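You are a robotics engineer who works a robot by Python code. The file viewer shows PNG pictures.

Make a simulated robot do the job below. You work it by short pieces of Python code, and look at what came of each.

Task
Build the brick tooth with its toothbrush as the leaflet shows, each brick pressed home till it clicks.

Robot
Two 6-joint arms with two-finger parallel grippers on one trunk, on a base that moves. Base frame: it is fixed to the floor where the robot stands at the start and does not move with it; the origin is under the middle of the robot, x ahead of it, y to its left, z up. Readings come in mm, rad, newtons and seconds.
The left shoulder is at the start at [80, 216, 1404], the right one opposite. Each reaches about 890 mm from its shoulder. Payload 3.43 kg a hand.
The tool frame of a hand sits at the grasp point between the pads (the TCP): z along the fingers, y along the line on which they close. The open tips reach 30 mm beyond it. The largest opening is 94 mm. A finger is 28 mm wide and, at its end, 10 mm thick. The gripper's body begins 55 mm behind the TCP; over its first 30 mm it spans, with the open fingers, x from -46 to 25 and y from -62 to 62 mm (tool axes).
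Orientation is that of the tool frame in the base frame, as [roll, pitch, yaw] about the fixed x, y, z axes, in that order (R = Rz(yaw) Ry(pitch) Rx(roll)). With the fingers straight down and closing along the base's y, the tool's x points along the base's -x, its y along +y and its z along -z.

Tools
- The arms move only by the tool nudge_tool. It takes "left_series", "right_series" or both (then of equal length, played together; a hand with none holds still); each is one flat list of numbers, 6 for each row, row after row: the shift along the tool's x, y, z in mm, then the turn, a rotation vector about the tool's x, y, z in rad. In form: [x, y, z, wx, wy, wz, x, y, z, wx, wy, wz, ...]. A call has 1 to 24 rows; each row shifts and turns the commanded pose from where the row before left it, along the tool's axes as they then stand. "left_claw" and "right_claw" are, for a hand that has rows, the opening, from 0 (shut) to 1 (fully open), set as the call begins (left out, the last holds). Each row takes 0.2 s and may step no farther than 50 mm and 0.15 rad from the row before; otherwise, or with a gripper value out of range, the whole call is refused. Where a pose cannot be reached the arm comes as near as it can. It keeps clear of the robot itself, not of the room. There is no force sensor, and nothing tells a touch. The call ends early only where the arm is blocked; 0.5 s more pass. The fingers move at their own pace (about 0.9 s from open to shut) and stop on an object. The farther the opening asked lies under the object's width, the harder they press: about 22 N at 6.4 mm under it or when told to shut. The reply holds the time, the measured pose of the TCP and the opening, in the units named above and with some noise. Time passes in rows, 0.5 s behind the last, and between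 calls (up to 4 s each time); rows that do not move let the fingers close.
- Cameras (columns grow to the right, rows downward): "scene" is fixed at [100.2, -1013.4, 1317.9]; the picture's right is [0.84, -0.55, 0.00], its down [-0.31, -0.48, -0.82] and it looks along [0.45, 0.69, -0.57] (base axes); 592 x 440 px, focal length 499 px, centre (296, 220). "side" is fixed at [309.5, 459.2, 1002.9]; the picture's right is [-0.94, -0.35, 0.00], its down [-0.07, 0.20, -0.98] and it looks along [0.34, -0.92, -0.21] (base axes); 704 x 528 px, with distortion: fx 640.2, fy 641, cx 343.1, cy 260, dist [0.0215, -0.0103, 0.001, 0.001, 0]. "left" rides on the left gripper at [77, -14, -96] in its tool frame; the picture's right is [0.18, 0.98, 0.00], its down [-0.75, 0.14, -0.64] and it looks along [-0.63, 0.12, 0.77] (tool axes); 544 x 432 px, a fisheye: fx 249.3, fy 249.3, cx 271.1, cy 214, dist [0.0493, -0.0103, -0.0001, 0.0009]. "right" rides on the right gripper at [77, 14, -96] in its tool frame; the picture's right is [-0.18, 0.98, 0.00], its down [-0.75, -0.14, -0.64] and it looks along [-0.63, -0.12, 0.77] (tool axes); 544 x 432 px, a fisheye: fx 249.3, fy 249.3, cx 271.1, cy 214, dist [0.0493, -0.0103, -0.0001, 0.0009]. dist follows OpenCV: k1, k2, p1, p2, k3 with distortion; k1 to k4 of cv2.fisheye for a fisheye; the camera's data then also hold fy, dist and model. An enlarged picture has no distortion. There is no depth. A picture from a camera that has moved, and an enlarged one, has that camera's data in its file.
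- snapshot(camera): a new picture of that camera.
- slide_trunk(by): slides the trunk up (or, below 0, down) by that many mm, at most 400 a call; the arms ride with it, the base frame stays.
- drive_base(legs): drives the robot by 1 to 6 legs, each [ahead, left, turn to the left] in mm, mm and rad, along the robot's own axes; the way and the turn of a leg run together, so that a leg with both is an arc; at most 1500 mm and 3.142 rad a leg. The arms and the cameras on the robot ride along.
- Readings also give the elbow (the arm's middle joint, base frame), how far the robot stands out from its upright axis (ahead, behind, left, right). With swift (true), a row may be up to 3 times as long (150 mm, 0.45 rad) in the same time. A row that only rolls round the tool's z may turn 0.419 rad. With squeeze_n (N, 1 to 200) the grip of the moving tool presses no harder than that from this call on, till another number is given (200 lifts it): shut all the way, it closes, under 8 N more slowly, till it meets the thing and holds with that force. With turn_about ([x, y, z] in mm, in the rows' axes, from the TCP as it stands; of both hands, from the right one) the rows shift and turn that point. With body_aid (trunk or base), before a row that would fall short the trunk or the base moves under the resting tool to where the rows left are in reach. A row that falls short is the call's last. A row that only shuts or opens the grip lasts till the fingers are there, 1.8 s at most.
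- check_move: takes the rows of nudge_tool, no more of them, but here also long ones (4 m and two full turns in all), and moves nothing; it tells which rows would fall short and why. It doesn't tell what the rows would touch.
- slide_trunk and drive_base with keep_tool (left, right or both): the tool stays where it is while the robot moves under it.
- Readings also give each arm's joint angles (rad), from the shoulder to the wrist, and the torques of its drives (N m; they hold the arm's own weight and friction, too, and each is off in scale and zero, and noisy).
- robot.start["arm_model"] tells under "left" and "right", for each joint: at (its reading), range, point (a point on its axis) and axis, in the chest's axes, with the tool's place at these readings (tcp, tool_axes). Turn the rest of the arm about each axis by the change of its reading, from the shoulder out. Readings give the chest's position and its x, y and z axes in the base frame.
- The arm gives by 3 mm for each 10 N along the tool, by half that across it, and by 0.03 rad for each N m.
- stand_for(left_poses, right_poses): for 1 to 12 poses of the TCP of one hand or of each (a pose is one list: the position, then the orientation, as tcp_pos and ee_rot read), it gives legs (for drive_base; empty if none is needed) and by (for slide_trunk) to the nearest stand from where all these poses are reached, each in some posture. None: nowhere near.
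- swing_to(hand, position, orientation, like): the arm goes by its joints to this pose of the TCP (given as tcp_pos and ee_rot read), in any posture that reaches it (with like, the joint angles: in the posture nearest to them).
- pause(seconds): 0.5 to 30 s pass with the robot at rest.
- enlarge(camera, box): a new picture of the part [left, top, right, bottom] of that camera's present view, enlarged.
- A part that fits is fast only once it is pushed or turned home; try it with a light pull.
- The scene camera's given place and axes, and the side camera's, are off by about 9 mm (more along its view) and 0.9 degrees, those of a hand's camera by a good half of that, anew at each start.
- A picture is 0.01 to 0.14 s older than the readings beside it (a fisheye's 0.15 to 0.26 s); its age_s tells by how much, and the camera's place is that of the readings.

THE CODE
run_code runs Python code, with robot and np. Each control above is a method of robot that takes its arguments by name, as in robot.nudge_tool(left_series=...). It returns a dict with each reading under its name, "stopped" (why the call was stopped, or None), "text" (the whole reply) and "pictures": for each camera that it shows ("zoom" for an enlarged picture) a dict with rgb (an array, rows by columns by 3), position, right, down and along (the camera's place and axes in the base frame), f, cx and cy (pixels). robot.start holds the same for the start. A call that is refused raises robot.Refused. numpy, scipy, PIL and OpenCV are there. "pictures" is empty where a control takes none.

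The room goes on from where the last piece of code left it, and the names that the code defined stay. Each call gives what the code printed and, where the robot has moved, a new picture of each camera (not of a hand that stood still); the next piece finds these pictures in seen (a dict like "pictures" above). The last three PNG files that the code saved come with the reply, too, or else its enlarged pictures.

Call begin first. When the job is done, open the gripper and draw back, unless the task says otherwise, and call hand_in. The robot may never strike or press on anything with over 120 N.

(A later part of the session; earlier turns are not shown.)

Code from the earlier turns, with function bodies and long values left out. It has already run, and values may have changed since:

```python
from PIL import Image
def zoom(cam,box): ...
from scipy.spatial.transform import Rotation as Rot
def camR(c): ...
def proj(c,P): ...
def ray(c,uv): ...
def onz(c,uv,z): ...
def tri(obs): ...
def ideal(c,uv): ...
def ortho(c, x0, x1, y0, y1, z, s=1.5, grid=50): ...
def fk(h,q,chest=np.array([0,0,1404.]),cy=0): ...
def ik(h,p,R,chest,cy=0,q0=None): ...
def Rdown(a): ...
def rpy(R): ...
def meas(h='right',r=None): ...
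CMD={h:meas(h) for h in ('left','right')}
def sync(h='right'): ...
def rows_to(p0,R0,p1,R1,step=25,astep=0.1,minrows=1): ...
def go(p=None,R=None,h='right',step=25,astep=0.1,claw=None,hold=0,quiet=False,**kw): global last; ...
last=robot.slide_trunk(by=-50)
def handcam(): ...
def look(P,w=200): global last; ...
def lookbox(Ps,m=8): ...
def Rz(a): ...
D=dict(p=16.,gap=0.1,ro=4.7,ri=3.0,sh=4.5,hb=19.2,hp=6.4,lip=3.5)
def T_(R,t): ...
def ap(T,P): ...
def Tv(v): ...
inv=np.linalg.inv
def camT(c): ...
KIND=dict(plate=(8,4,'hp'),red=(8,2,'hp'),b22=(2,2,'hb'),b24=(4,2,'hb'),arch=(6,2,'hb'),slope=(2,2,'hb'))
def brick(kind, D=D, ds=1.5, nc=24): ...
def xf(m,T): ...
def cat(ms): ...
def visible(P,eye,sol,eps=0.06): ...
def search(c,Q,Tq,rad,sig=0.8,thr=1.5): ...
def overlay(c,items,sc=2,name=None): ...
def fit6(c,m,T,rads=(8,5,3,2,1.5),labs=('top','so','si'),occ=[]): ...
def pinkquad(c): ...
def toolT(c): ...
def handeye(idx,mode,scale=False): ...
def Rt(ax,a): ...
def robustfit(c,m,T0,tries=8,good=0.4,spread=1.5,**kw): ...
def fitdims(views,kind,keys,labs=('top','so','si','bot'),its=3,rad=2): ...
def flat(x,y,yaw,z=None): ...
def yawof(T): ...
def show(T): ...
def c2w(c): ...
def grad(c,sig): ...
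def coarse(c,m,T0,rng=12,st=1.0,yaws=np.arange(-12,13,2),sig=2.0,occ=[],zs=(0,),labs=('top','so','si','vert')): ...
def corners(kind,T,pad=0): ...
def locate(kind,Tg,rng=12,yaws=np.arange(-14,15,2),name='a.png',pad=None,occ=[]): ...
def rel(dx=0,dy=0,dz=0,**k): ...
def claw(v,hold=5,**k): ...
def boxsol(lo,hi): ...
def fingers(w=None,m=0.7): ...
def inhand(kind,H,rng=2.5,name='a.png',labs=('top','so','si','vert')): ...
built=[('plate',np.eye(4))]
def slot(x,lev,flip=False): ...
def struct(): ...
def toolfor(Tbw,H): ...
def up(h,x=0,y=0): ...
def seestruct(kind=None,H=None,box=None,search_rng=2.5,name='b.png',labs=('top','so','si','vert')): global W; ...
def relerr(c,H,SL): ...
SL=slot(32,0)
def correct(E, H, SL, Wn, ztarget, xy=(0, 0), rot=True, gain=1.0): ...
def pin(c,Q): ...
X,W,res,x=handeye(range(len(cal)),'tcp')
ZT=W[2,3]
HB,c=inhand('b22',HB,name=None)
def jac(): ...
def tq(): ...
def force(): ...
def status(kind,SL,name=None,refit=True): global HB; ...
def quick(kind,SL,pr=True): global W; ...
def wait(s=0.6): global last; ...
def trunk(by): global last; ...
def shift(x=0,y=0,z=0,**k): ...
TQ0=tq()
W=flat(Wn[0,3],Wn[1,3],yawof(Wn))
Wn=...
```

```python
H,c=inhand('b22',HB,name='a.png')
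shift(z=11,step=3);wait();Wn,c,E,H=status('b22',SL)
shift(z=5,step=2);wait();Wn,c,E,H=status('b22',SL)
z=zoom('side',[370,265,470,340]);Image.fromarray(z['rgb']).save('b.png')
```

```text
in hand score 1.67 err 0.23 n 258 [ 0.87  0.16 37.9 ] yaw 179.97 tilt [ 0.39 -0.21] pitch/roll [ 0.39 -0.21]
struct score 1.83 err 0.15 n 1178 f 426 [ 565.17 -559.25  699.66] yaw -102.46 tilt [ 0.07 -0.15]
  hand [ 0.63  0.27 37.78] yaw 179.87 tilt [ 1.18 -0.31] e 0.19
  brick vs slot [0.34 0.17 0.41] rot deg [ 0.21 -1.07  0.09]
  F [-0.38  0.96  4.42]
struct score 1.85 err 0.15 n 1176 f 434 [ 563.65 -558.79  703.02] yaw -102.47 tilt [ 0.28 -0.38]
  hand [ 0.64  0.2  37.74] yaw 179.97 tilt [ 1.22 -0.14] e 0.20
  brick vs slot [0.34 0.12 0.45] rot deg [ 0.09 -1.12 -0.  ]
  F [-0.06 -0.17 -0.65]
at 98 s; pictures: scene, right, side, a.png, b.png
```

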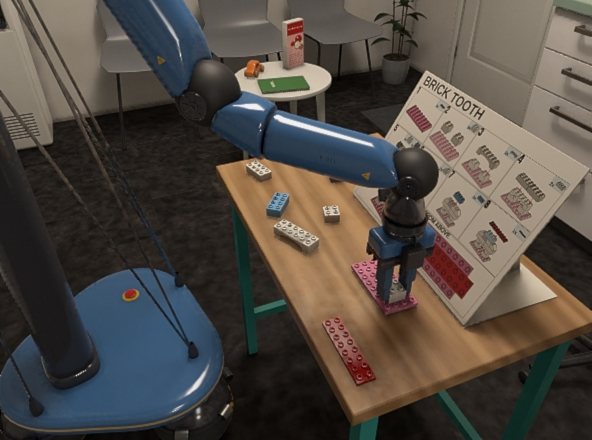

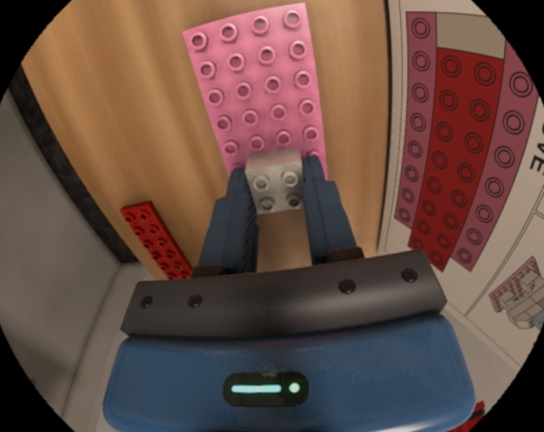

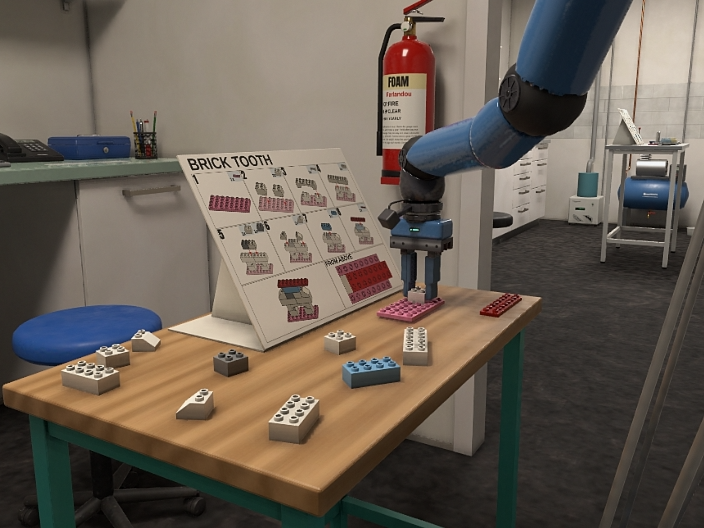

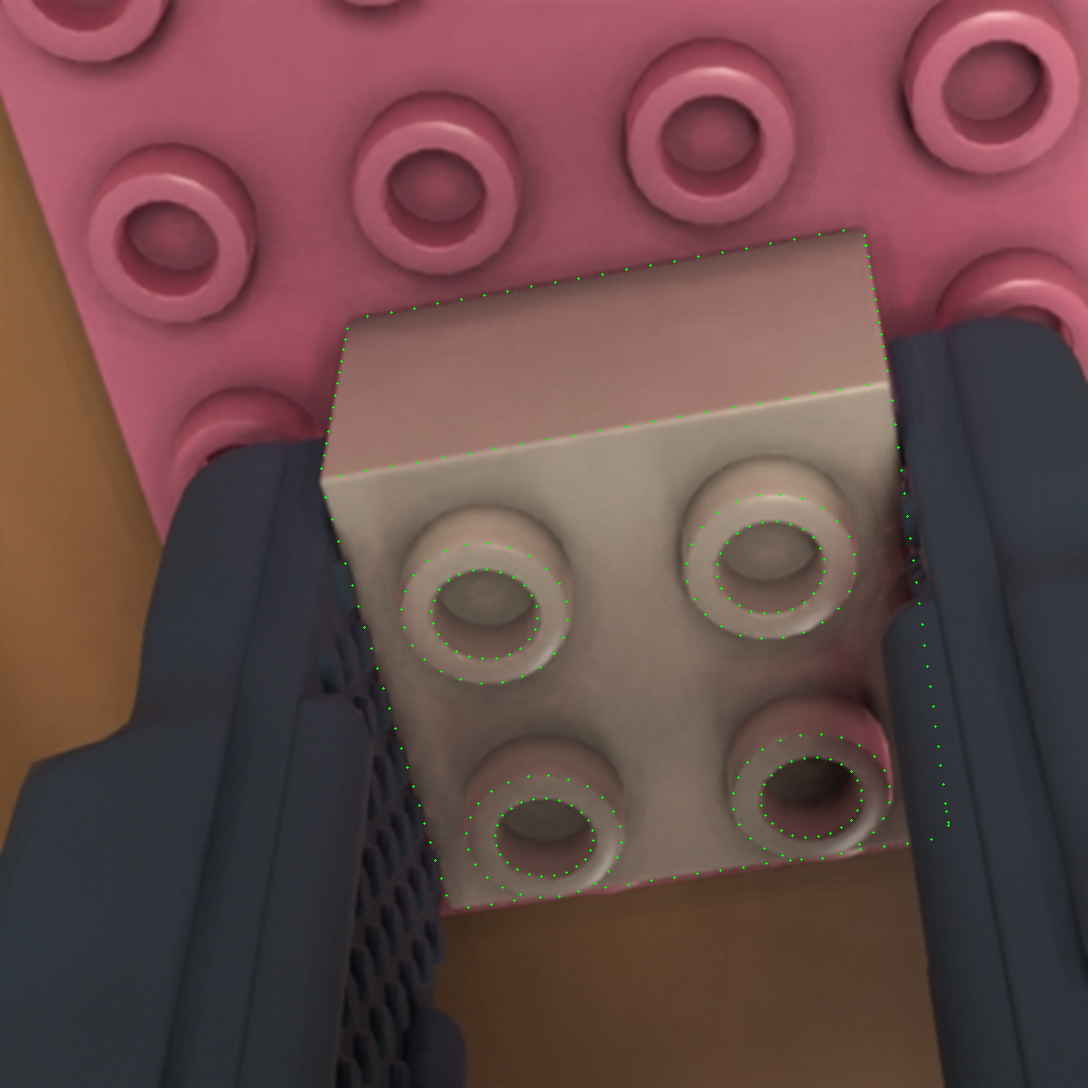

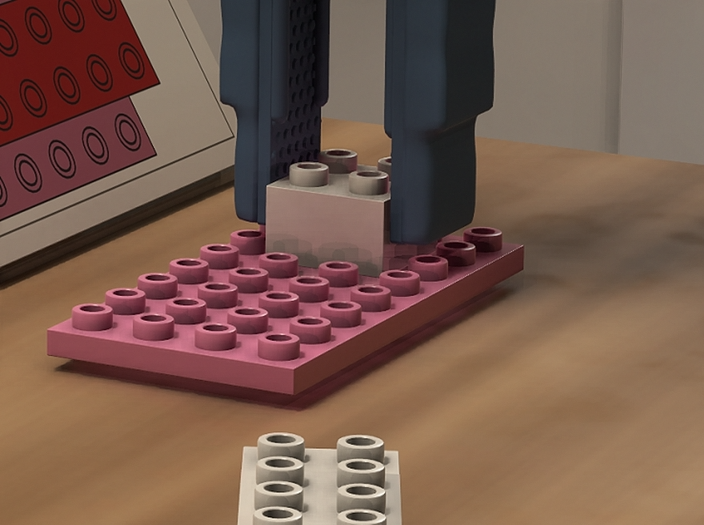

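```python
shift(z=-4,step=1.5);wait()
claw(0.55,quiet=True)
shift(z=25,step=8);wait()
built.append(('b22',SL))
def verify(idx=None,name='a.png',rng=2.5):
    # fit each placed brick by itself against the whole
    global W
    Wn,c=seestruct(name=name,search_rng=rng);T0=c['T'];oc0=fingers();out={}
    for i,(k,T) in enumerate(built):
        if idx is not None and i not in idx: continue
        oc=oc0+sum([xf(brick(k2),T0@T2)['sol'] for j,(k2,T2) in enumerate(built) if j!=i],[])
        try: Ti,e,n=fit6(c,brick(k),T0@T,rads=(3,2,1.5),labs=('top','so','si','vert'),occ=oc)
        except Exception as ex: continue
        E=inv(T0@T)@Ti;top=ap(E,[[0,0,D[KIND[k][2]]]])[0]-[0,0,D[KIND[k][2]]]
        print('   ',i,k,'top centre off',top,'rot',np.degrees(Rot.from_matrix(E[:3,:3]).as_rotvec()),'e %.2f n %d'%(e,n))
    W=flat(Wn[0,3],Wn[1,3],yawof(Wn));return c
c=verify()
```

```text
struct score 2.45 err 0.15 n 1810 f 470 [ 564.43 -558.22  700.04] yaw -102.49 tilt [0.15 0.05]
    0 plate top centre off [ 0.   -0.01 -0.03] rot [ 0.09 -0.02  0.  ] e 0.15 n 1510
    1 b22 top centre off [0.02 0.02 0.04] rot [ 0.06 -0.12 -0.06] e 0.12 n 301
at 103 s; pictures: scene, right, side, a.png
```

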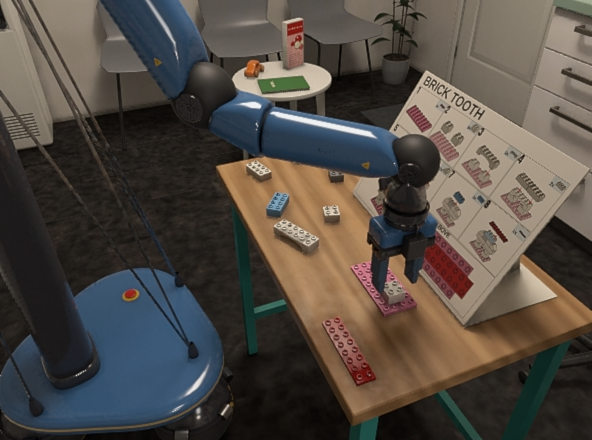

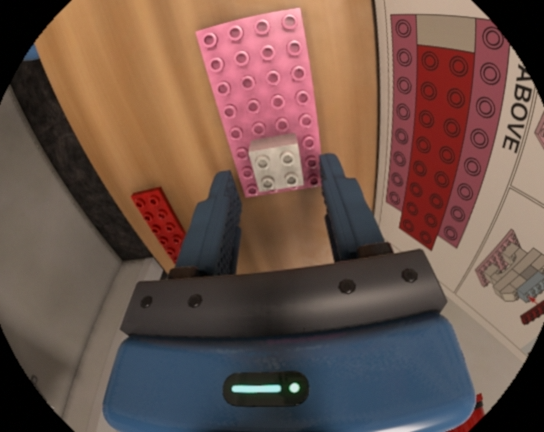

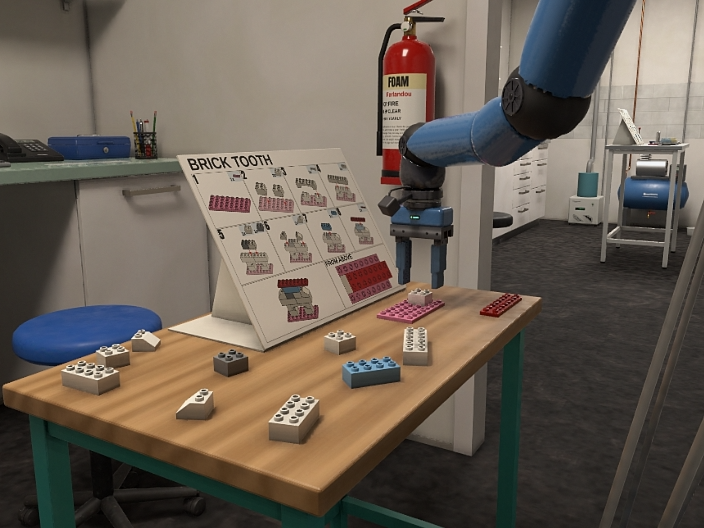

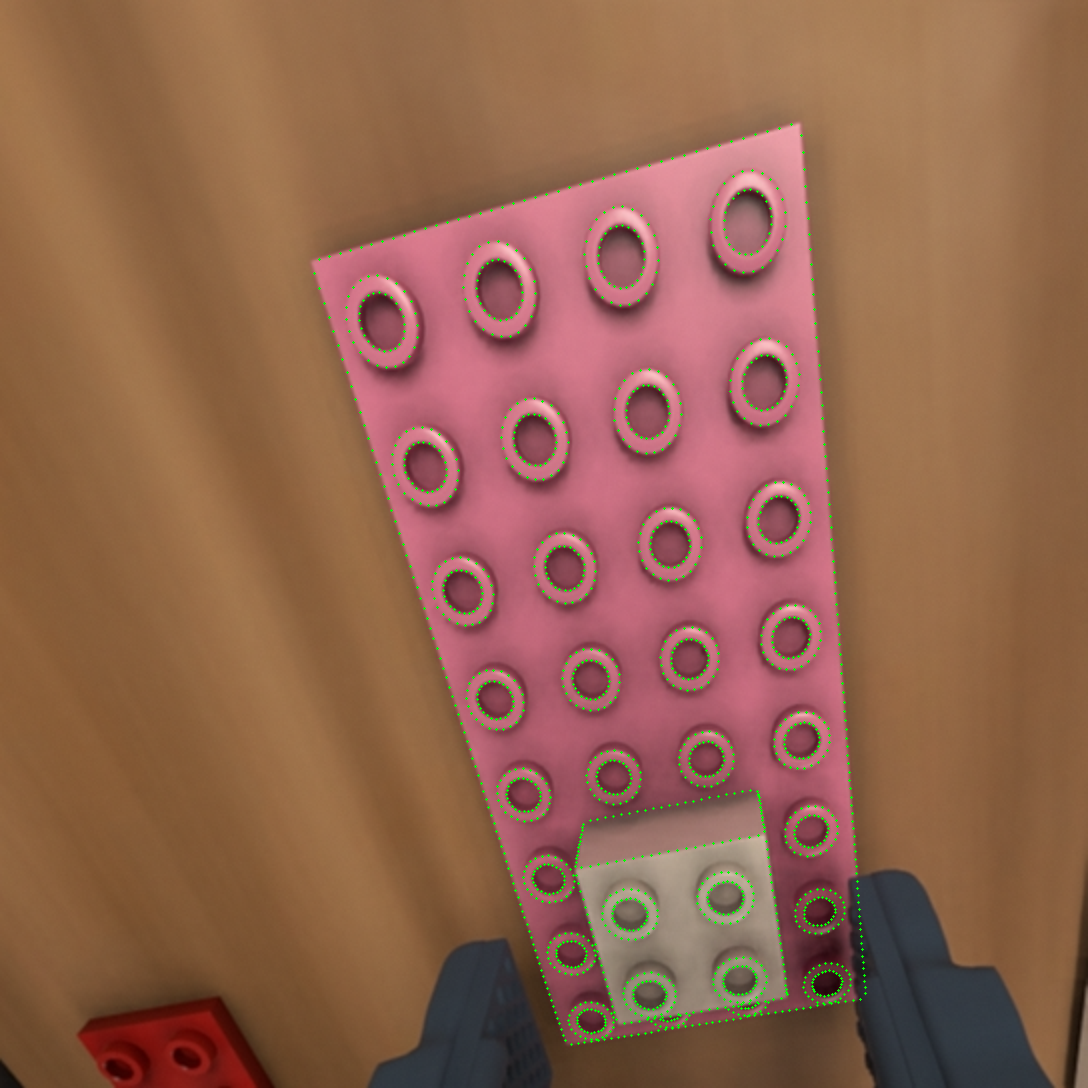

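```python
def reach(p,R,tol=0.5):
    q,e=ik('right',np.array(p,float),R,np.array(last['chest position']),q0=last['right_joint angles'])
    if e>tol: raise RuntimeError('not in reach %s %s %.1f'%(p,q,e))
def travel(p,R,z=None,**k):
    p=np.array(p,float);p0=CMD['right'][0];z=max(p0[2],p[2]) if z is None else z
    reach([p0[0],p0[1],z],CMD['right'][1]);reach([p[0],p[1],z],R);reach(p,R)
    if z>p0[2]+1: go([p0[0],p0[1],z],step=15,quiet=True)
    go([p[0],p[1],z],R,astep=0.14,step=30,quiet=True,**k)
    if z>p[2]+1: go(p,step=15,quiet=True)
    wait()
def survey(kind,x,y,yaw,head,z=790,zt=None,rng=14,yaws=np.arange(-14,15,2),back=0):
    travel([x,y,z]+back*Rdown(head)[:,0],Rdown(head),zt,claw=0.55)
    return locate(kind,flat(x,y,yaw),rng,yaws)[0]
def grab(kind,Tb,head,tip=7.5,dx=0,lift=45):
    # head: about which heading the camera side points to; dx: TCP offset along the brick's x
    global HB
    k=90 if kind=='b22' else 180
    a=yawof(Tb);a+=k*np.round((head-a)/k);R=Rdown(a)
    if kind!='slope': Tb=flat(Tb[0,3],Tb[1,3],a+180)
    p=ap(Tb,[[dx,0,0]])[0];p[2]=ZT+30+tip+1.6
    reach(p,R);go(p+[0,0,26],R,claw=0.55,step=15,quiet=True);wait()
    for i in range(3):
        T,c=locate(kind,Tb,3,[-1,0,1],pad=4,name=None);Tb=flat(T[0,3],T[1,3],yawof(T))
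        H=X@c['T'];g=ap(H,[[dx,0,0]])[0];yw=(np.degrees(np.arctan2(H[1,0],H[0,0]))+90)%180-90
        print('   grip point in tool',g,'yaw %.2f'%yw)
        pc,Rc=CMD['right'];d=Rc@np.array([g[0],g[1],0]);d[2]=-(g[2]-30-tip)
        if i==0: d[2]+=5
        go(pc+d,Rc@Rz(yw),step=8,quiet=True);wait()
        if i>0: break
    T,c=locate(kind,Tb,3,[-1,0,1],pad=4,name=None);HB=X@c['T'];print('   before closing',show(HB))
    claw(0,quiet=True);wait(0.5);print('   width',last['right_gripper_width'])
    rel(dz=lift,step=8,quiet=True);wait()
    HB[1,3]=0.15;HB,c=inhand(kind,HB);print('   width',last['right_gripper_width'])
Tb=survey('b22',607,-338,65,70,yaws=np.arange(-44,45,3),zt=800)
```

```text
b22 score 1.56 err 0.14 n 302 [ 610.9  -340.25  700.23] yaw 61.98 tilt [0.01 0.03]
at 107 s; pictures: scene, right, side, a.png
```

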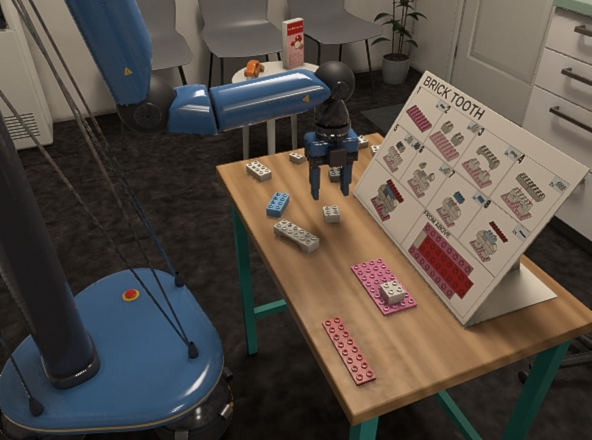

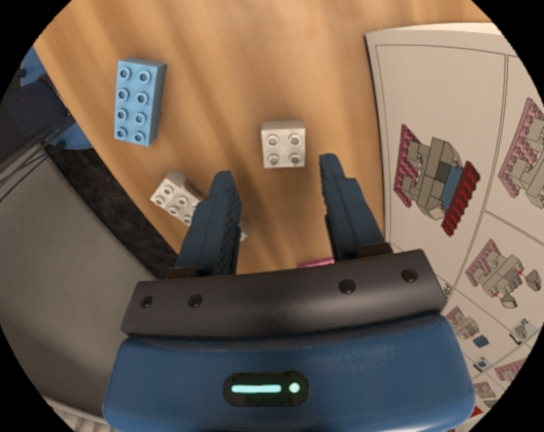

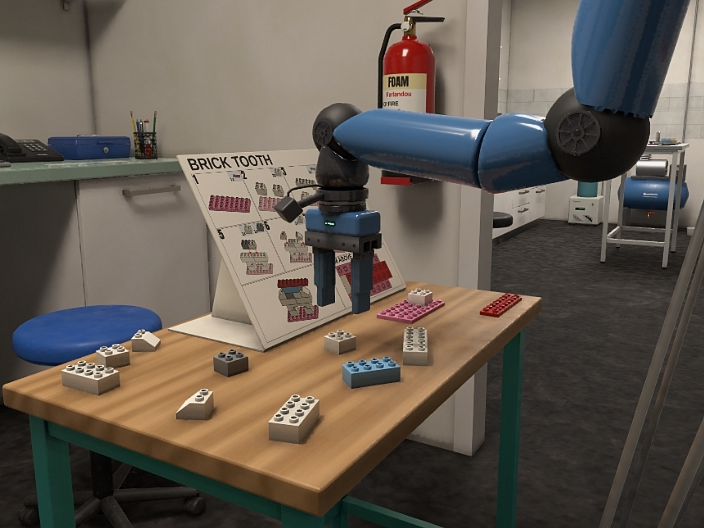

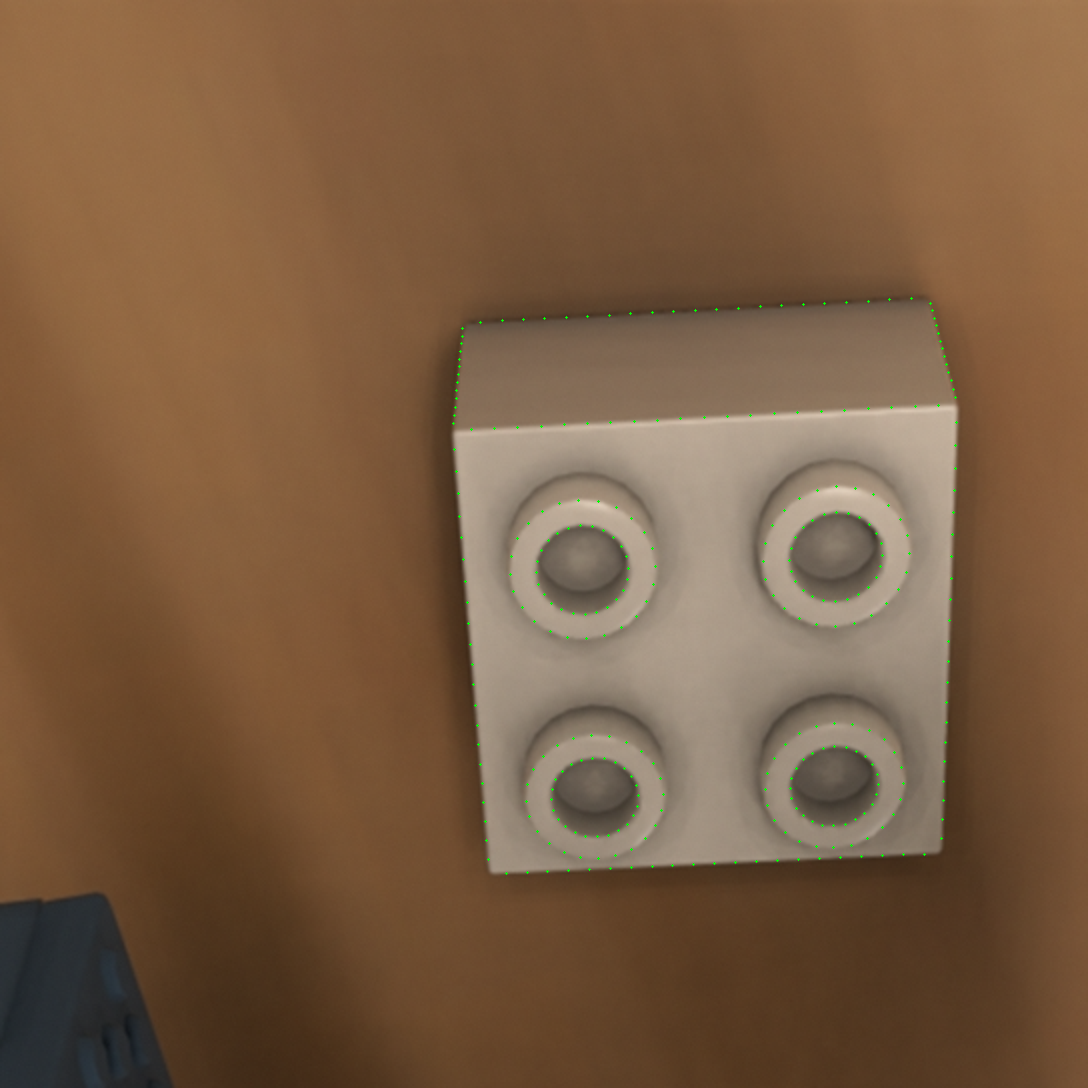

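```python
grab('b22',Tb,70)
def level(H):
    # keep the measured place, take tilt as measured
    return H
def hover(kind,SL,z=7.5,zt=None,n=3,xy=(0,0),first=14):
    global W,TQ0
    p,R=toolfor(W@SL@up(first+2,*xy),HB);travel(p,R,zt)
    Wn,c=seestruct(kind,HB,search_rng=4);W=flat(Wn[0,3],Wn[1,3],yawof(Wn));E=relerr(c,HB,SL)
    correct(E,HB,SL,Wn,z+1.5,xy);wait()
    Wn,c,E=quick(kind,SL)
    correct(E,HB,SL,Wn,z,xy);wait()
    for k in range(2,n+2):
        Wn,c,E=quick(kind,SL);d=(np.r_[xy,z]-E[:3,3])/k*1.0
        shift(*d);wait()
    TQ0=tq()
SL=slot(-32,0)
hover('b22',SL,zt=800)
```

```text
b22 score 1.97 err 0.19 n 302 [ 610.95 -340.19  699.62] yaw -117.99 tilt [-0.06  0.08]
   grip point in tool [ 2.52  1.46 64.51] yaw 0.20
b22 score 1.75 err 0.17 n 283 [ 610.47 -340.45  699.9 ] yaw -117.98 tilt [-0.01  0.15]
   grip point in tool [-0.41 -0.2  42.45] yaw 0.16
b22 score 1.89 err 0.17 n 280 [ 611.18 -340.41  699.5 ] yaw -117.89 tilt [-0.01  0.17]
   before closing [-0.05 -0.24 37.05] yaw 179.66 tilt [ 0.34 -0.29]
   width 30.4
in hand score 1.55 err 0.23 n 257 [-0.36  0.14 37.13] yaw -179.77 tilt [ 0.44 -0.25] pitch/roll [ 0.44 -0.25]
   width 30.4
struct score 2.06 err 0.16 n 820 f 712 [ 562.81 -558.25  699.84] yaw -102.41 tilt [-0.03  0.16]
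  brick vs slot [ 1.56 -0.7  14.76] rot deg [-0.18 -0.03 -0.04]
right at [ 571.6 -526.5  753.2] err [-0.69 -0.95 -0.49] rot err mrad [-3.1   5.11 -0.41] w 30.4 chest 1352.1
  E [-0.22  0.3   9.34] [-0.16  0.   -0.03] e 0.15 read-cmd [ 0.98 -0.49 -0.49]
right at [ 570.5 -526.3  750.5] err [-1.35 -0.62 -1.35] rot err mrad [ 1.12  0.75 -0.  ] w 30.4 chest 1352.1
  E [-0.72  0.02  6.91] [ 0.24  0.18 -0.03] e 0.17 read-cmd [ 0.87 -1.09 -1.25]
  E [ 0.21 -0.07  7.57] [ 0.23  0.18 -0.04] e 0.16 read-cmd [-0.03 -0.48 -1.55]
  E [ 0.19 -0.09  7.54] [ 0.24  0.18 -0.03] e 0.16 read-cmd [-0.06 -0.52 -1.52]
at 126 s; pictures: scene, right, side, a.png, b.png
```

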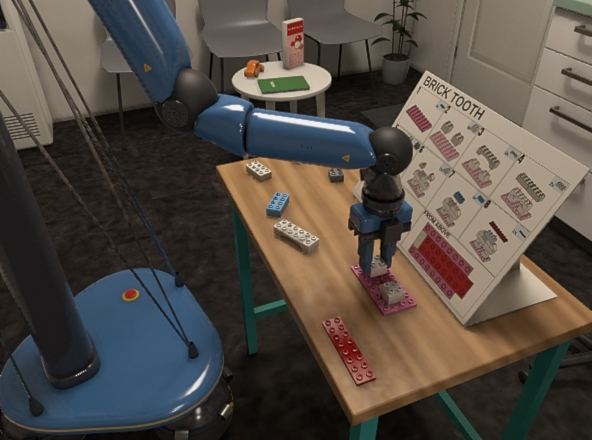

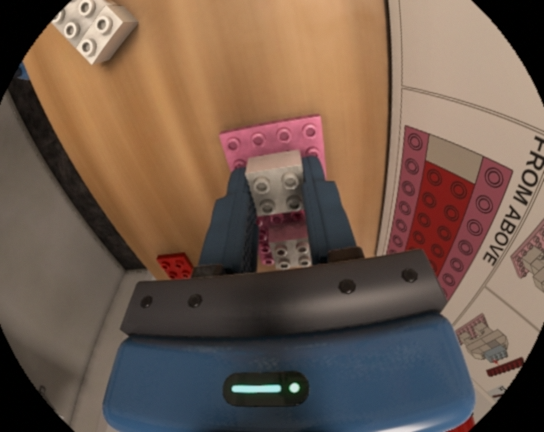

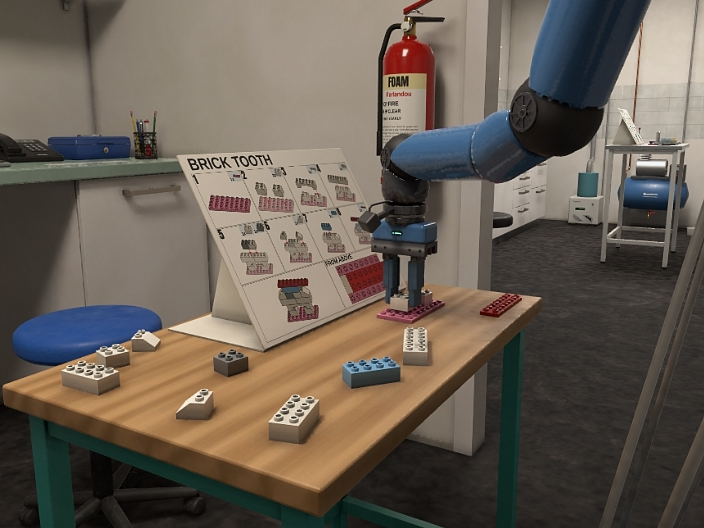

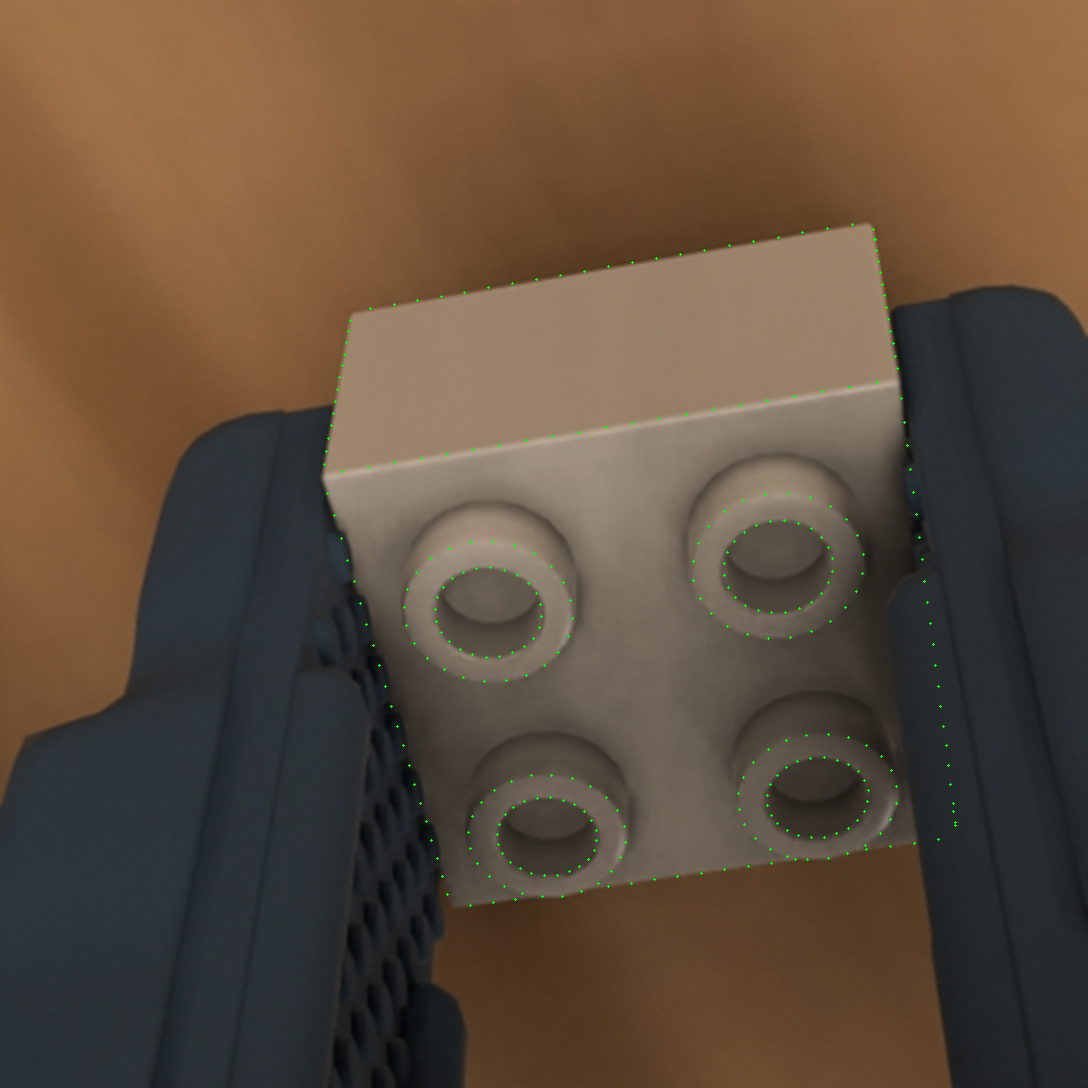

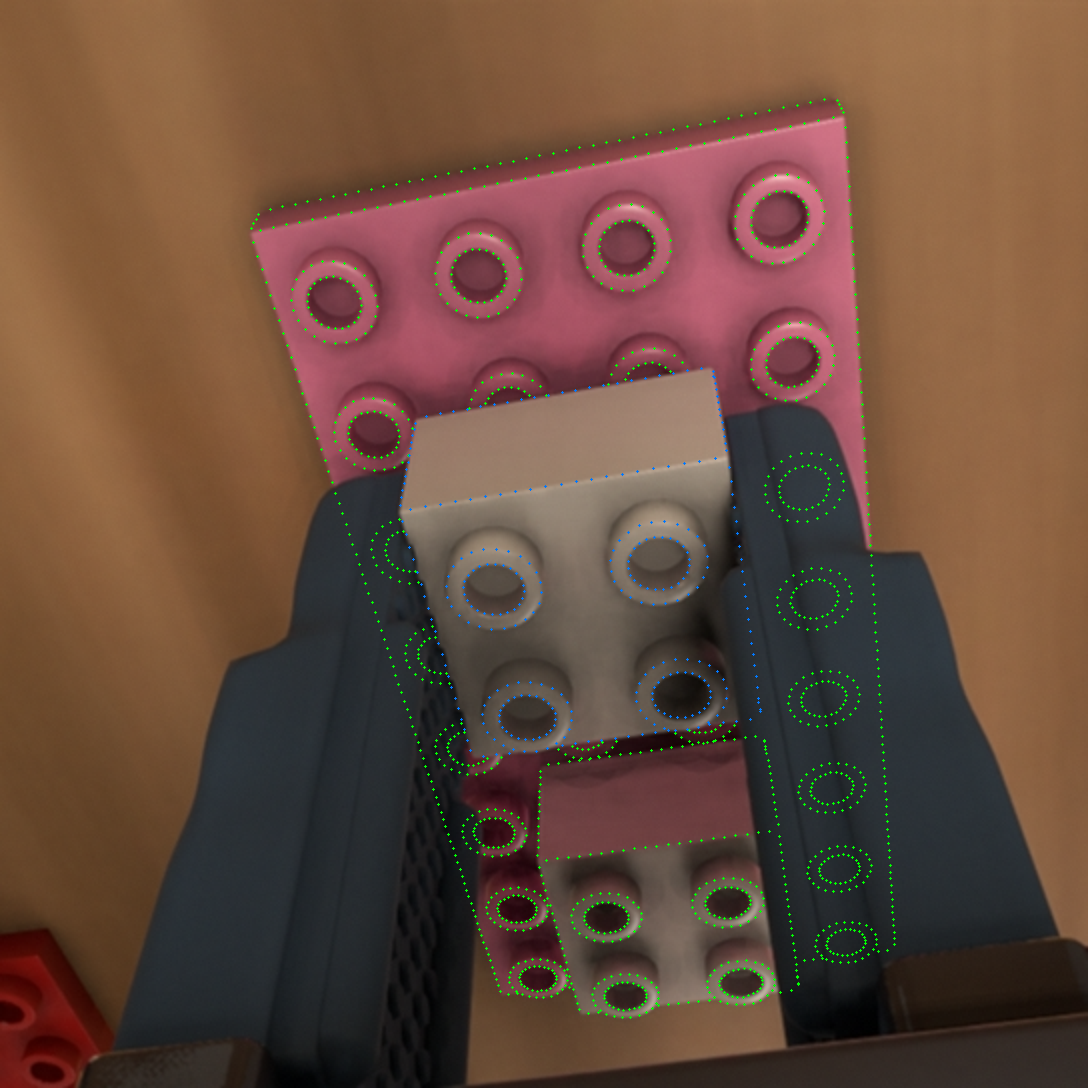

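```python
def enter(kind,SL,drop=5.2,tries=6):
    global W
    for i in range(tries):
        shift(z=-drop,step=2.0);wait(0.8);Wn,c,E=quick(kind,SL);print('  F',force())
        W=flat(Wn[0,3],Wn[1,3],yawof(Wn))
        if E[2,3]<4.0: return True
        shift(z=drop);shift(*(-0.3*E[:2,3]));wait(0.5)
    return False
def press(kind,SL,Fmax,maxd=24,st=3):
    global W,PRESSED
    d=0
    while d<maxd:
        shift(z=-st,step=1.5);d+=st;wait(0.7);Wn,c,E=quick(kind,SL);F=force();print('  d',d,'F',F)
        W=flat(Wn[0,3],Wn[1,3],yawof(Wn))
        if F[2]>Fmax: break
    PRESSED=meas()[0][2]-CMD['right'][0][2]+1.6
    return E
def release(kind,SL,lift=25,w=0.55):
    shift(z=max(PRESSED-1.5,0),step=3);wait()
    claw(w,quiet=True);shift(z=lift,step=8);wait()
    built.append((kind,SL));return verify()
if enter('b22',SL):
    E=press('b22',SL,20)
    if E[2,3]<0.7: c=release('b22',SL)
```

```text
E [0.13 0.03 3.22] [ 0.2   0.18 -0.03] e 0.17 read-cmd [ 1.2  -1.4   0.59]
  F [-0.92  0.24  2.35]
  E [0.16 0.03 2.73] [ 0.3   0.26 -0.01] e 0.16 read-cmd [ 1.3  -1.38  3.09]
  d 3 F [-0.45  2.81  7.9 ]
  E [0.14 0.05 0.13] [ 0.27  0.3  -0.02] e 0.14 read-cmd [ 1.52 -0.52  3.59]
  d 6 F [-0.53  3.09  7.92]
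  E [ 0.14  0.04 -0.01] [ 0.37  0.1  -0.01] e 0.15 read-cmd [ 1.44 -0.64  6.49]
  d 9 F [-0.05  2.74 12.23]
  E [ 0.15  0.1  -0.14] [ 0.23 -0.05 -0.04] e 0.15 read-cmd [ 1.4  -0.44  9.29]
  d 12 F [-3.48  3.83 18.09]
  E [ 0.15  0.14 -0.22] [ 0.44 -0.03 -0.03] e 0.15 read-cmd [ 1.5  -0.42 12.19]
  d 15 F [-2.73  5.63 24.34]
struct score 2.27 err 0.18 n 1757 f 742 [ 562.68 -558.37  699.86] yaw -102.49 tilt [ 0.08 -0.06]
    0 plate top centre off [ 0.04 -0.01 -0.09] rot [ 0.02 -0.07  0.01] e 0.16 n 1173
    1 b22 top centre off [ 0.15  0.   -0.11] rot [-0.1   0.13 -0.05] e 0.20 n 282
    2 b22 top centre off [ 0.07  0.01 -0.04] rot [ 0.17 -0.2   0.03] e 0.14 n 301
at 140 s; pictures: scene, right, side, a.png
```

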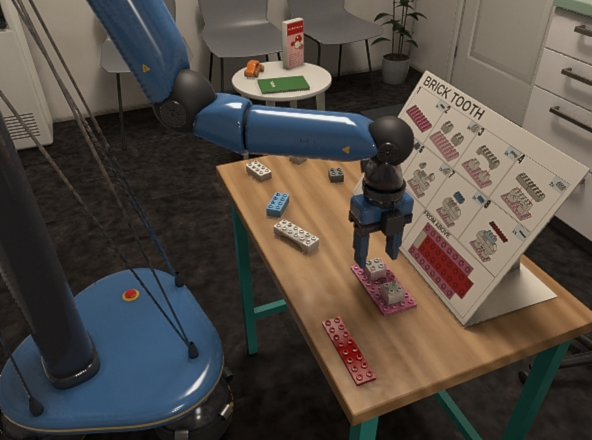

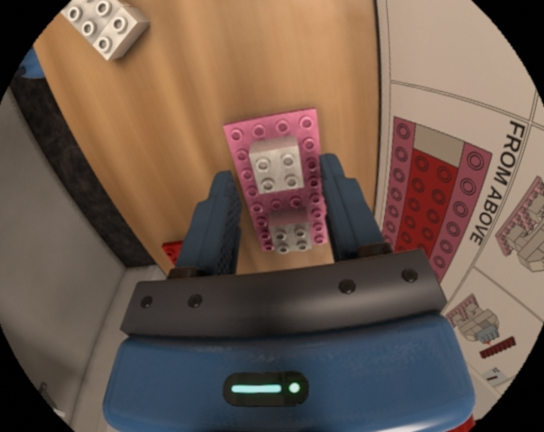

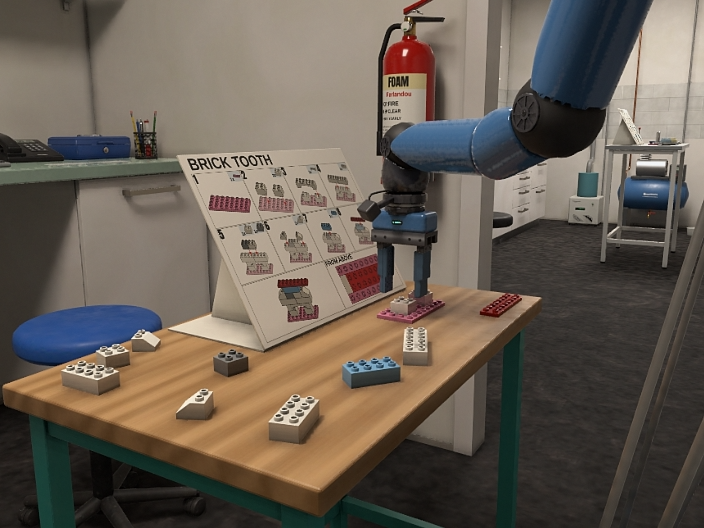

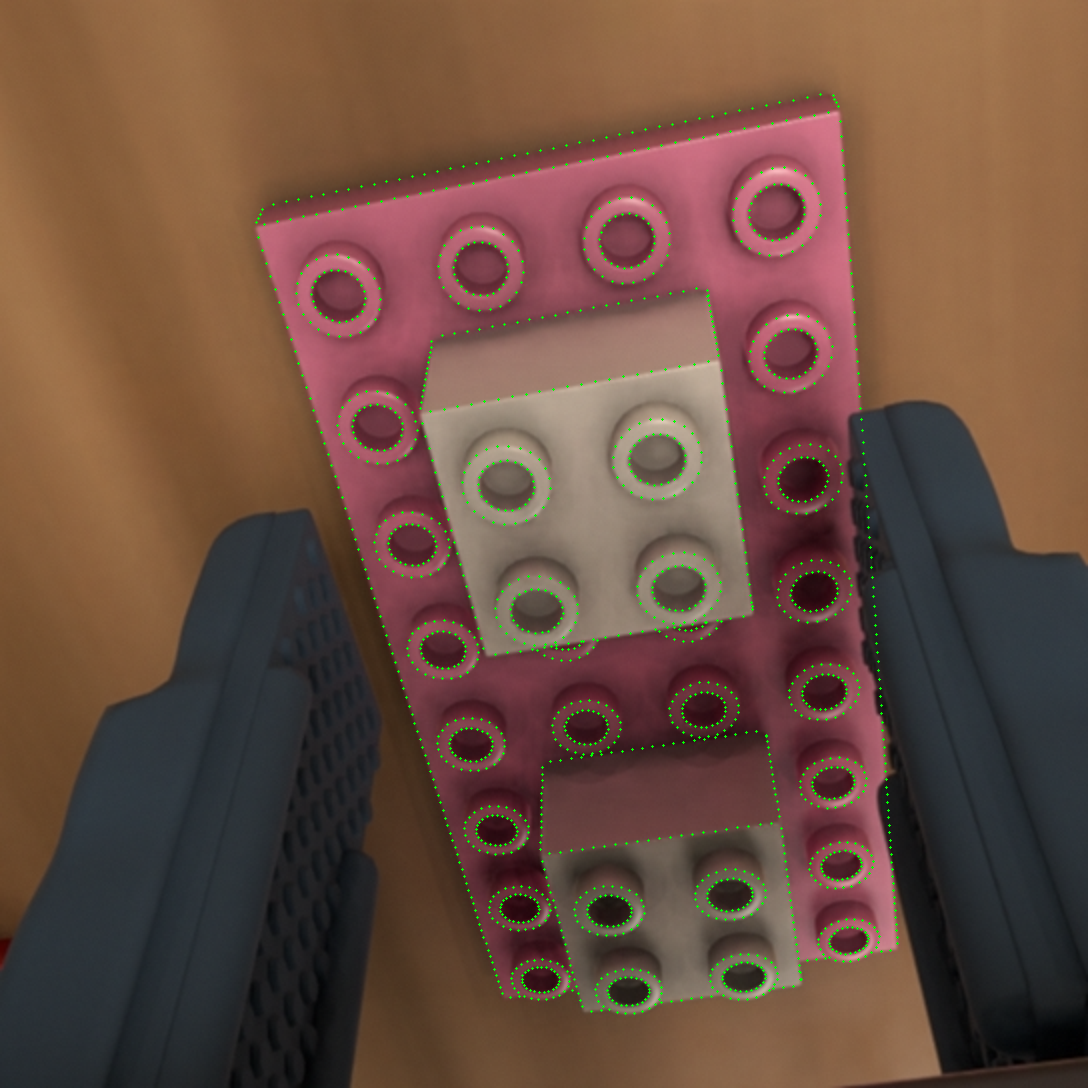

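```python
Tb=survey('arch',510,-364,103,103,zt=800,back=-15)
```

```text
arch score 3.01 err 0.15 n 768 [ 509.31 -360.4   699.65] yaw 103.39 tilt [0.06 0.15]
at 144 s; pictures: scene, right, side, a.png
```

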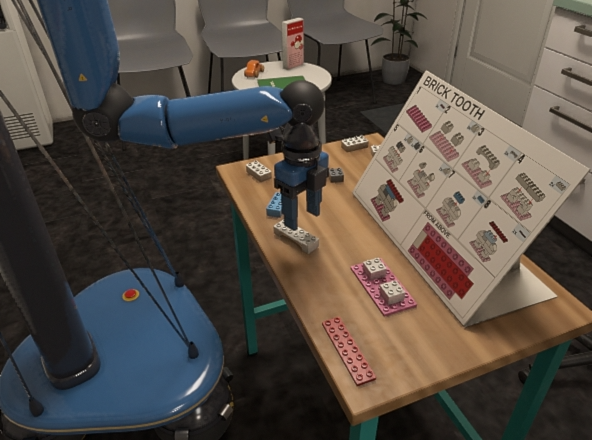

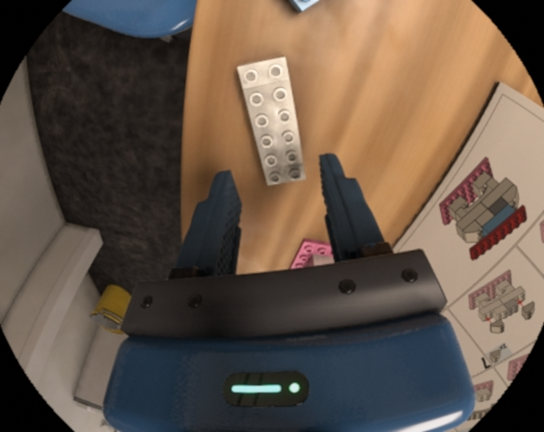

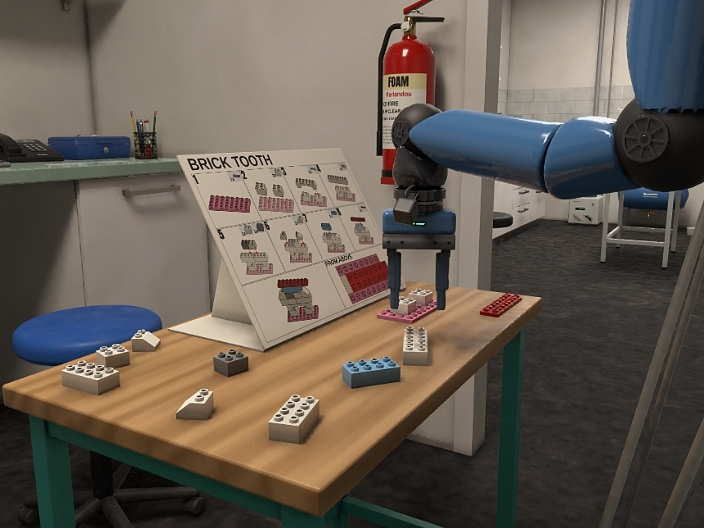

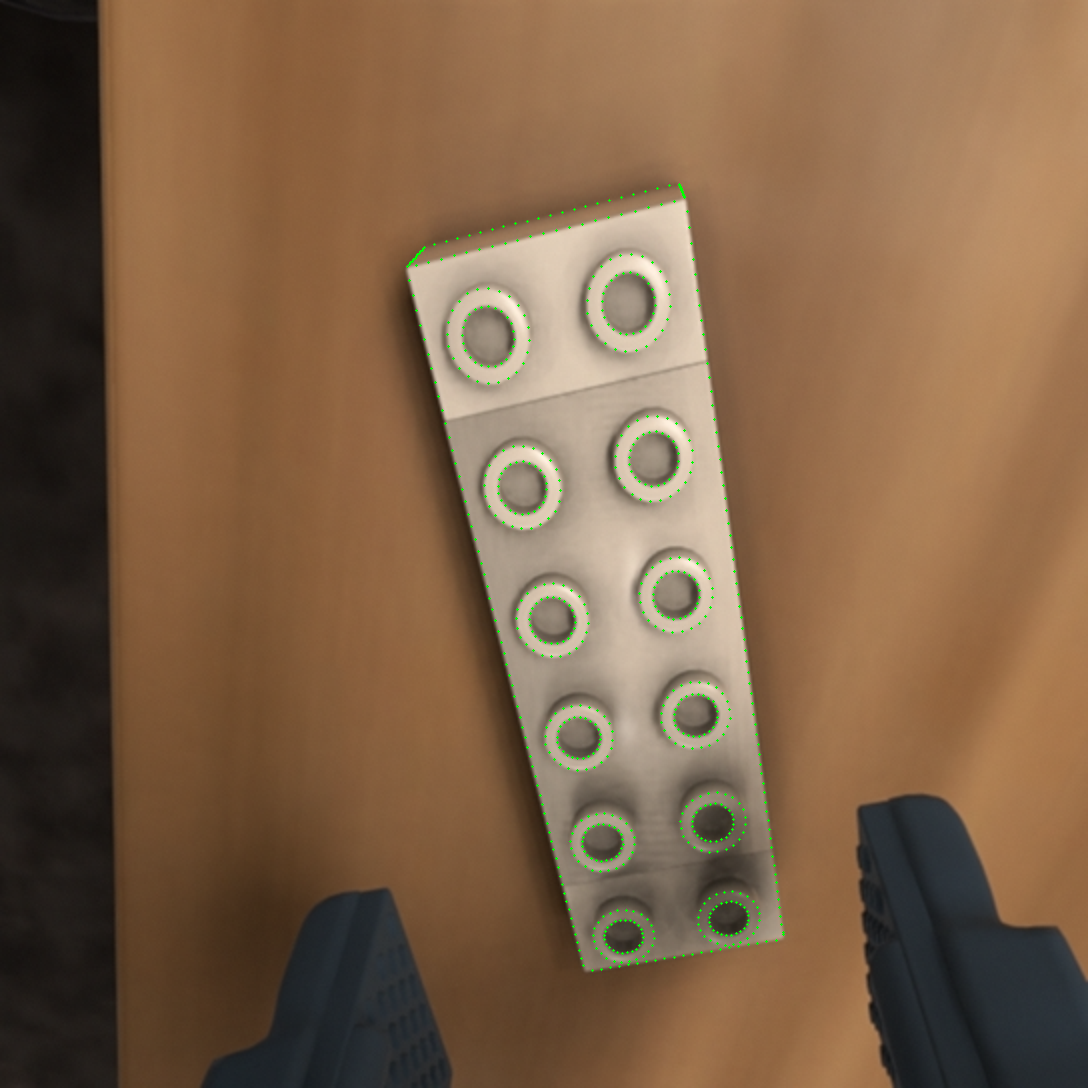

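```python
grab('arch',Tb,100,tip=4)
SL=slot(0,1)
hover('arch',SL,zt=815)
```

```text
arch score 2.84 err 0.18 n 761 [ 509.11 -360.27  700.03] yaw -76.67 tilt [-0.02 -0.01]
   grip point in tool [ 1.19  2.54 60.69] yaw 0.26
arch score 2.67 err 0.22 n 756 [ 509.88 -359.86  701.04] yaw -76.69 tilt [-0.1   0.05]
   grip point in tool [-1.31 -0.85 38.93] yaw -0.20
arch score 2.78 err 0.22 n 748 [ 508.92 -360.42  700.77] yaw -76.66 tilt [-0.12  0.04]
   before closing [-0.28  0.21 34.03] yaw 179.81 tilt [ 0.02 -0.28]
   width 30.4
in hand score 1.82 err 0.21 n 712 [-0.37  0.2  34.15] yaw -179.74 tilt [ 0.08 -0.35] pitch/roll [ 0.08 -0.35]
   width 30.4
struct score 2.37 err 0.13 n 578 f 605 [ 563.26 -559.07  699.98] yaw -102.43 tilt [ 0.12 -0.05]
  brick vs slot [ 1.07 -3.14 13.99] rot deg [-0.12  0.01  0.09]
right at [ 565.7 -558.5  770. ] err [-0.27 -0.84 -0.67] rot err mrad [3.13 6.02 4.18] w 30.4 chest 1353.5
  E [0.62 1.18 9.92] [-0.17  0.07  0.08] e 0.15 read-cmd [ 0.71 -0.23 -0.77]
right at [ 563.  -556.7  766.6] err [-1.87  0.03 -1.65] rot err mrad [-2.54  2.03  4.59] w 30.4 chest 1353.5
  E [-0.09 -0.56  7.5 ] [ 0.28 -0.05  0.08] e 0.12 read-cmd [ 0.43 -1.61 -1.45]
  E [-0.08 -0.29  7.15] [ 0.28 -0.07  0.08] e 0.13 read-cmd [ 0.41 -1.58 -1.85]
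  E [-0.11 -0.36  7.09] [ 0.28 -0.05  0.07] e 0.14 read-cmd [ 0.31 -1.8  -1.97]
at 163 s; pictures: scene, right, side, a.png, b.png
```

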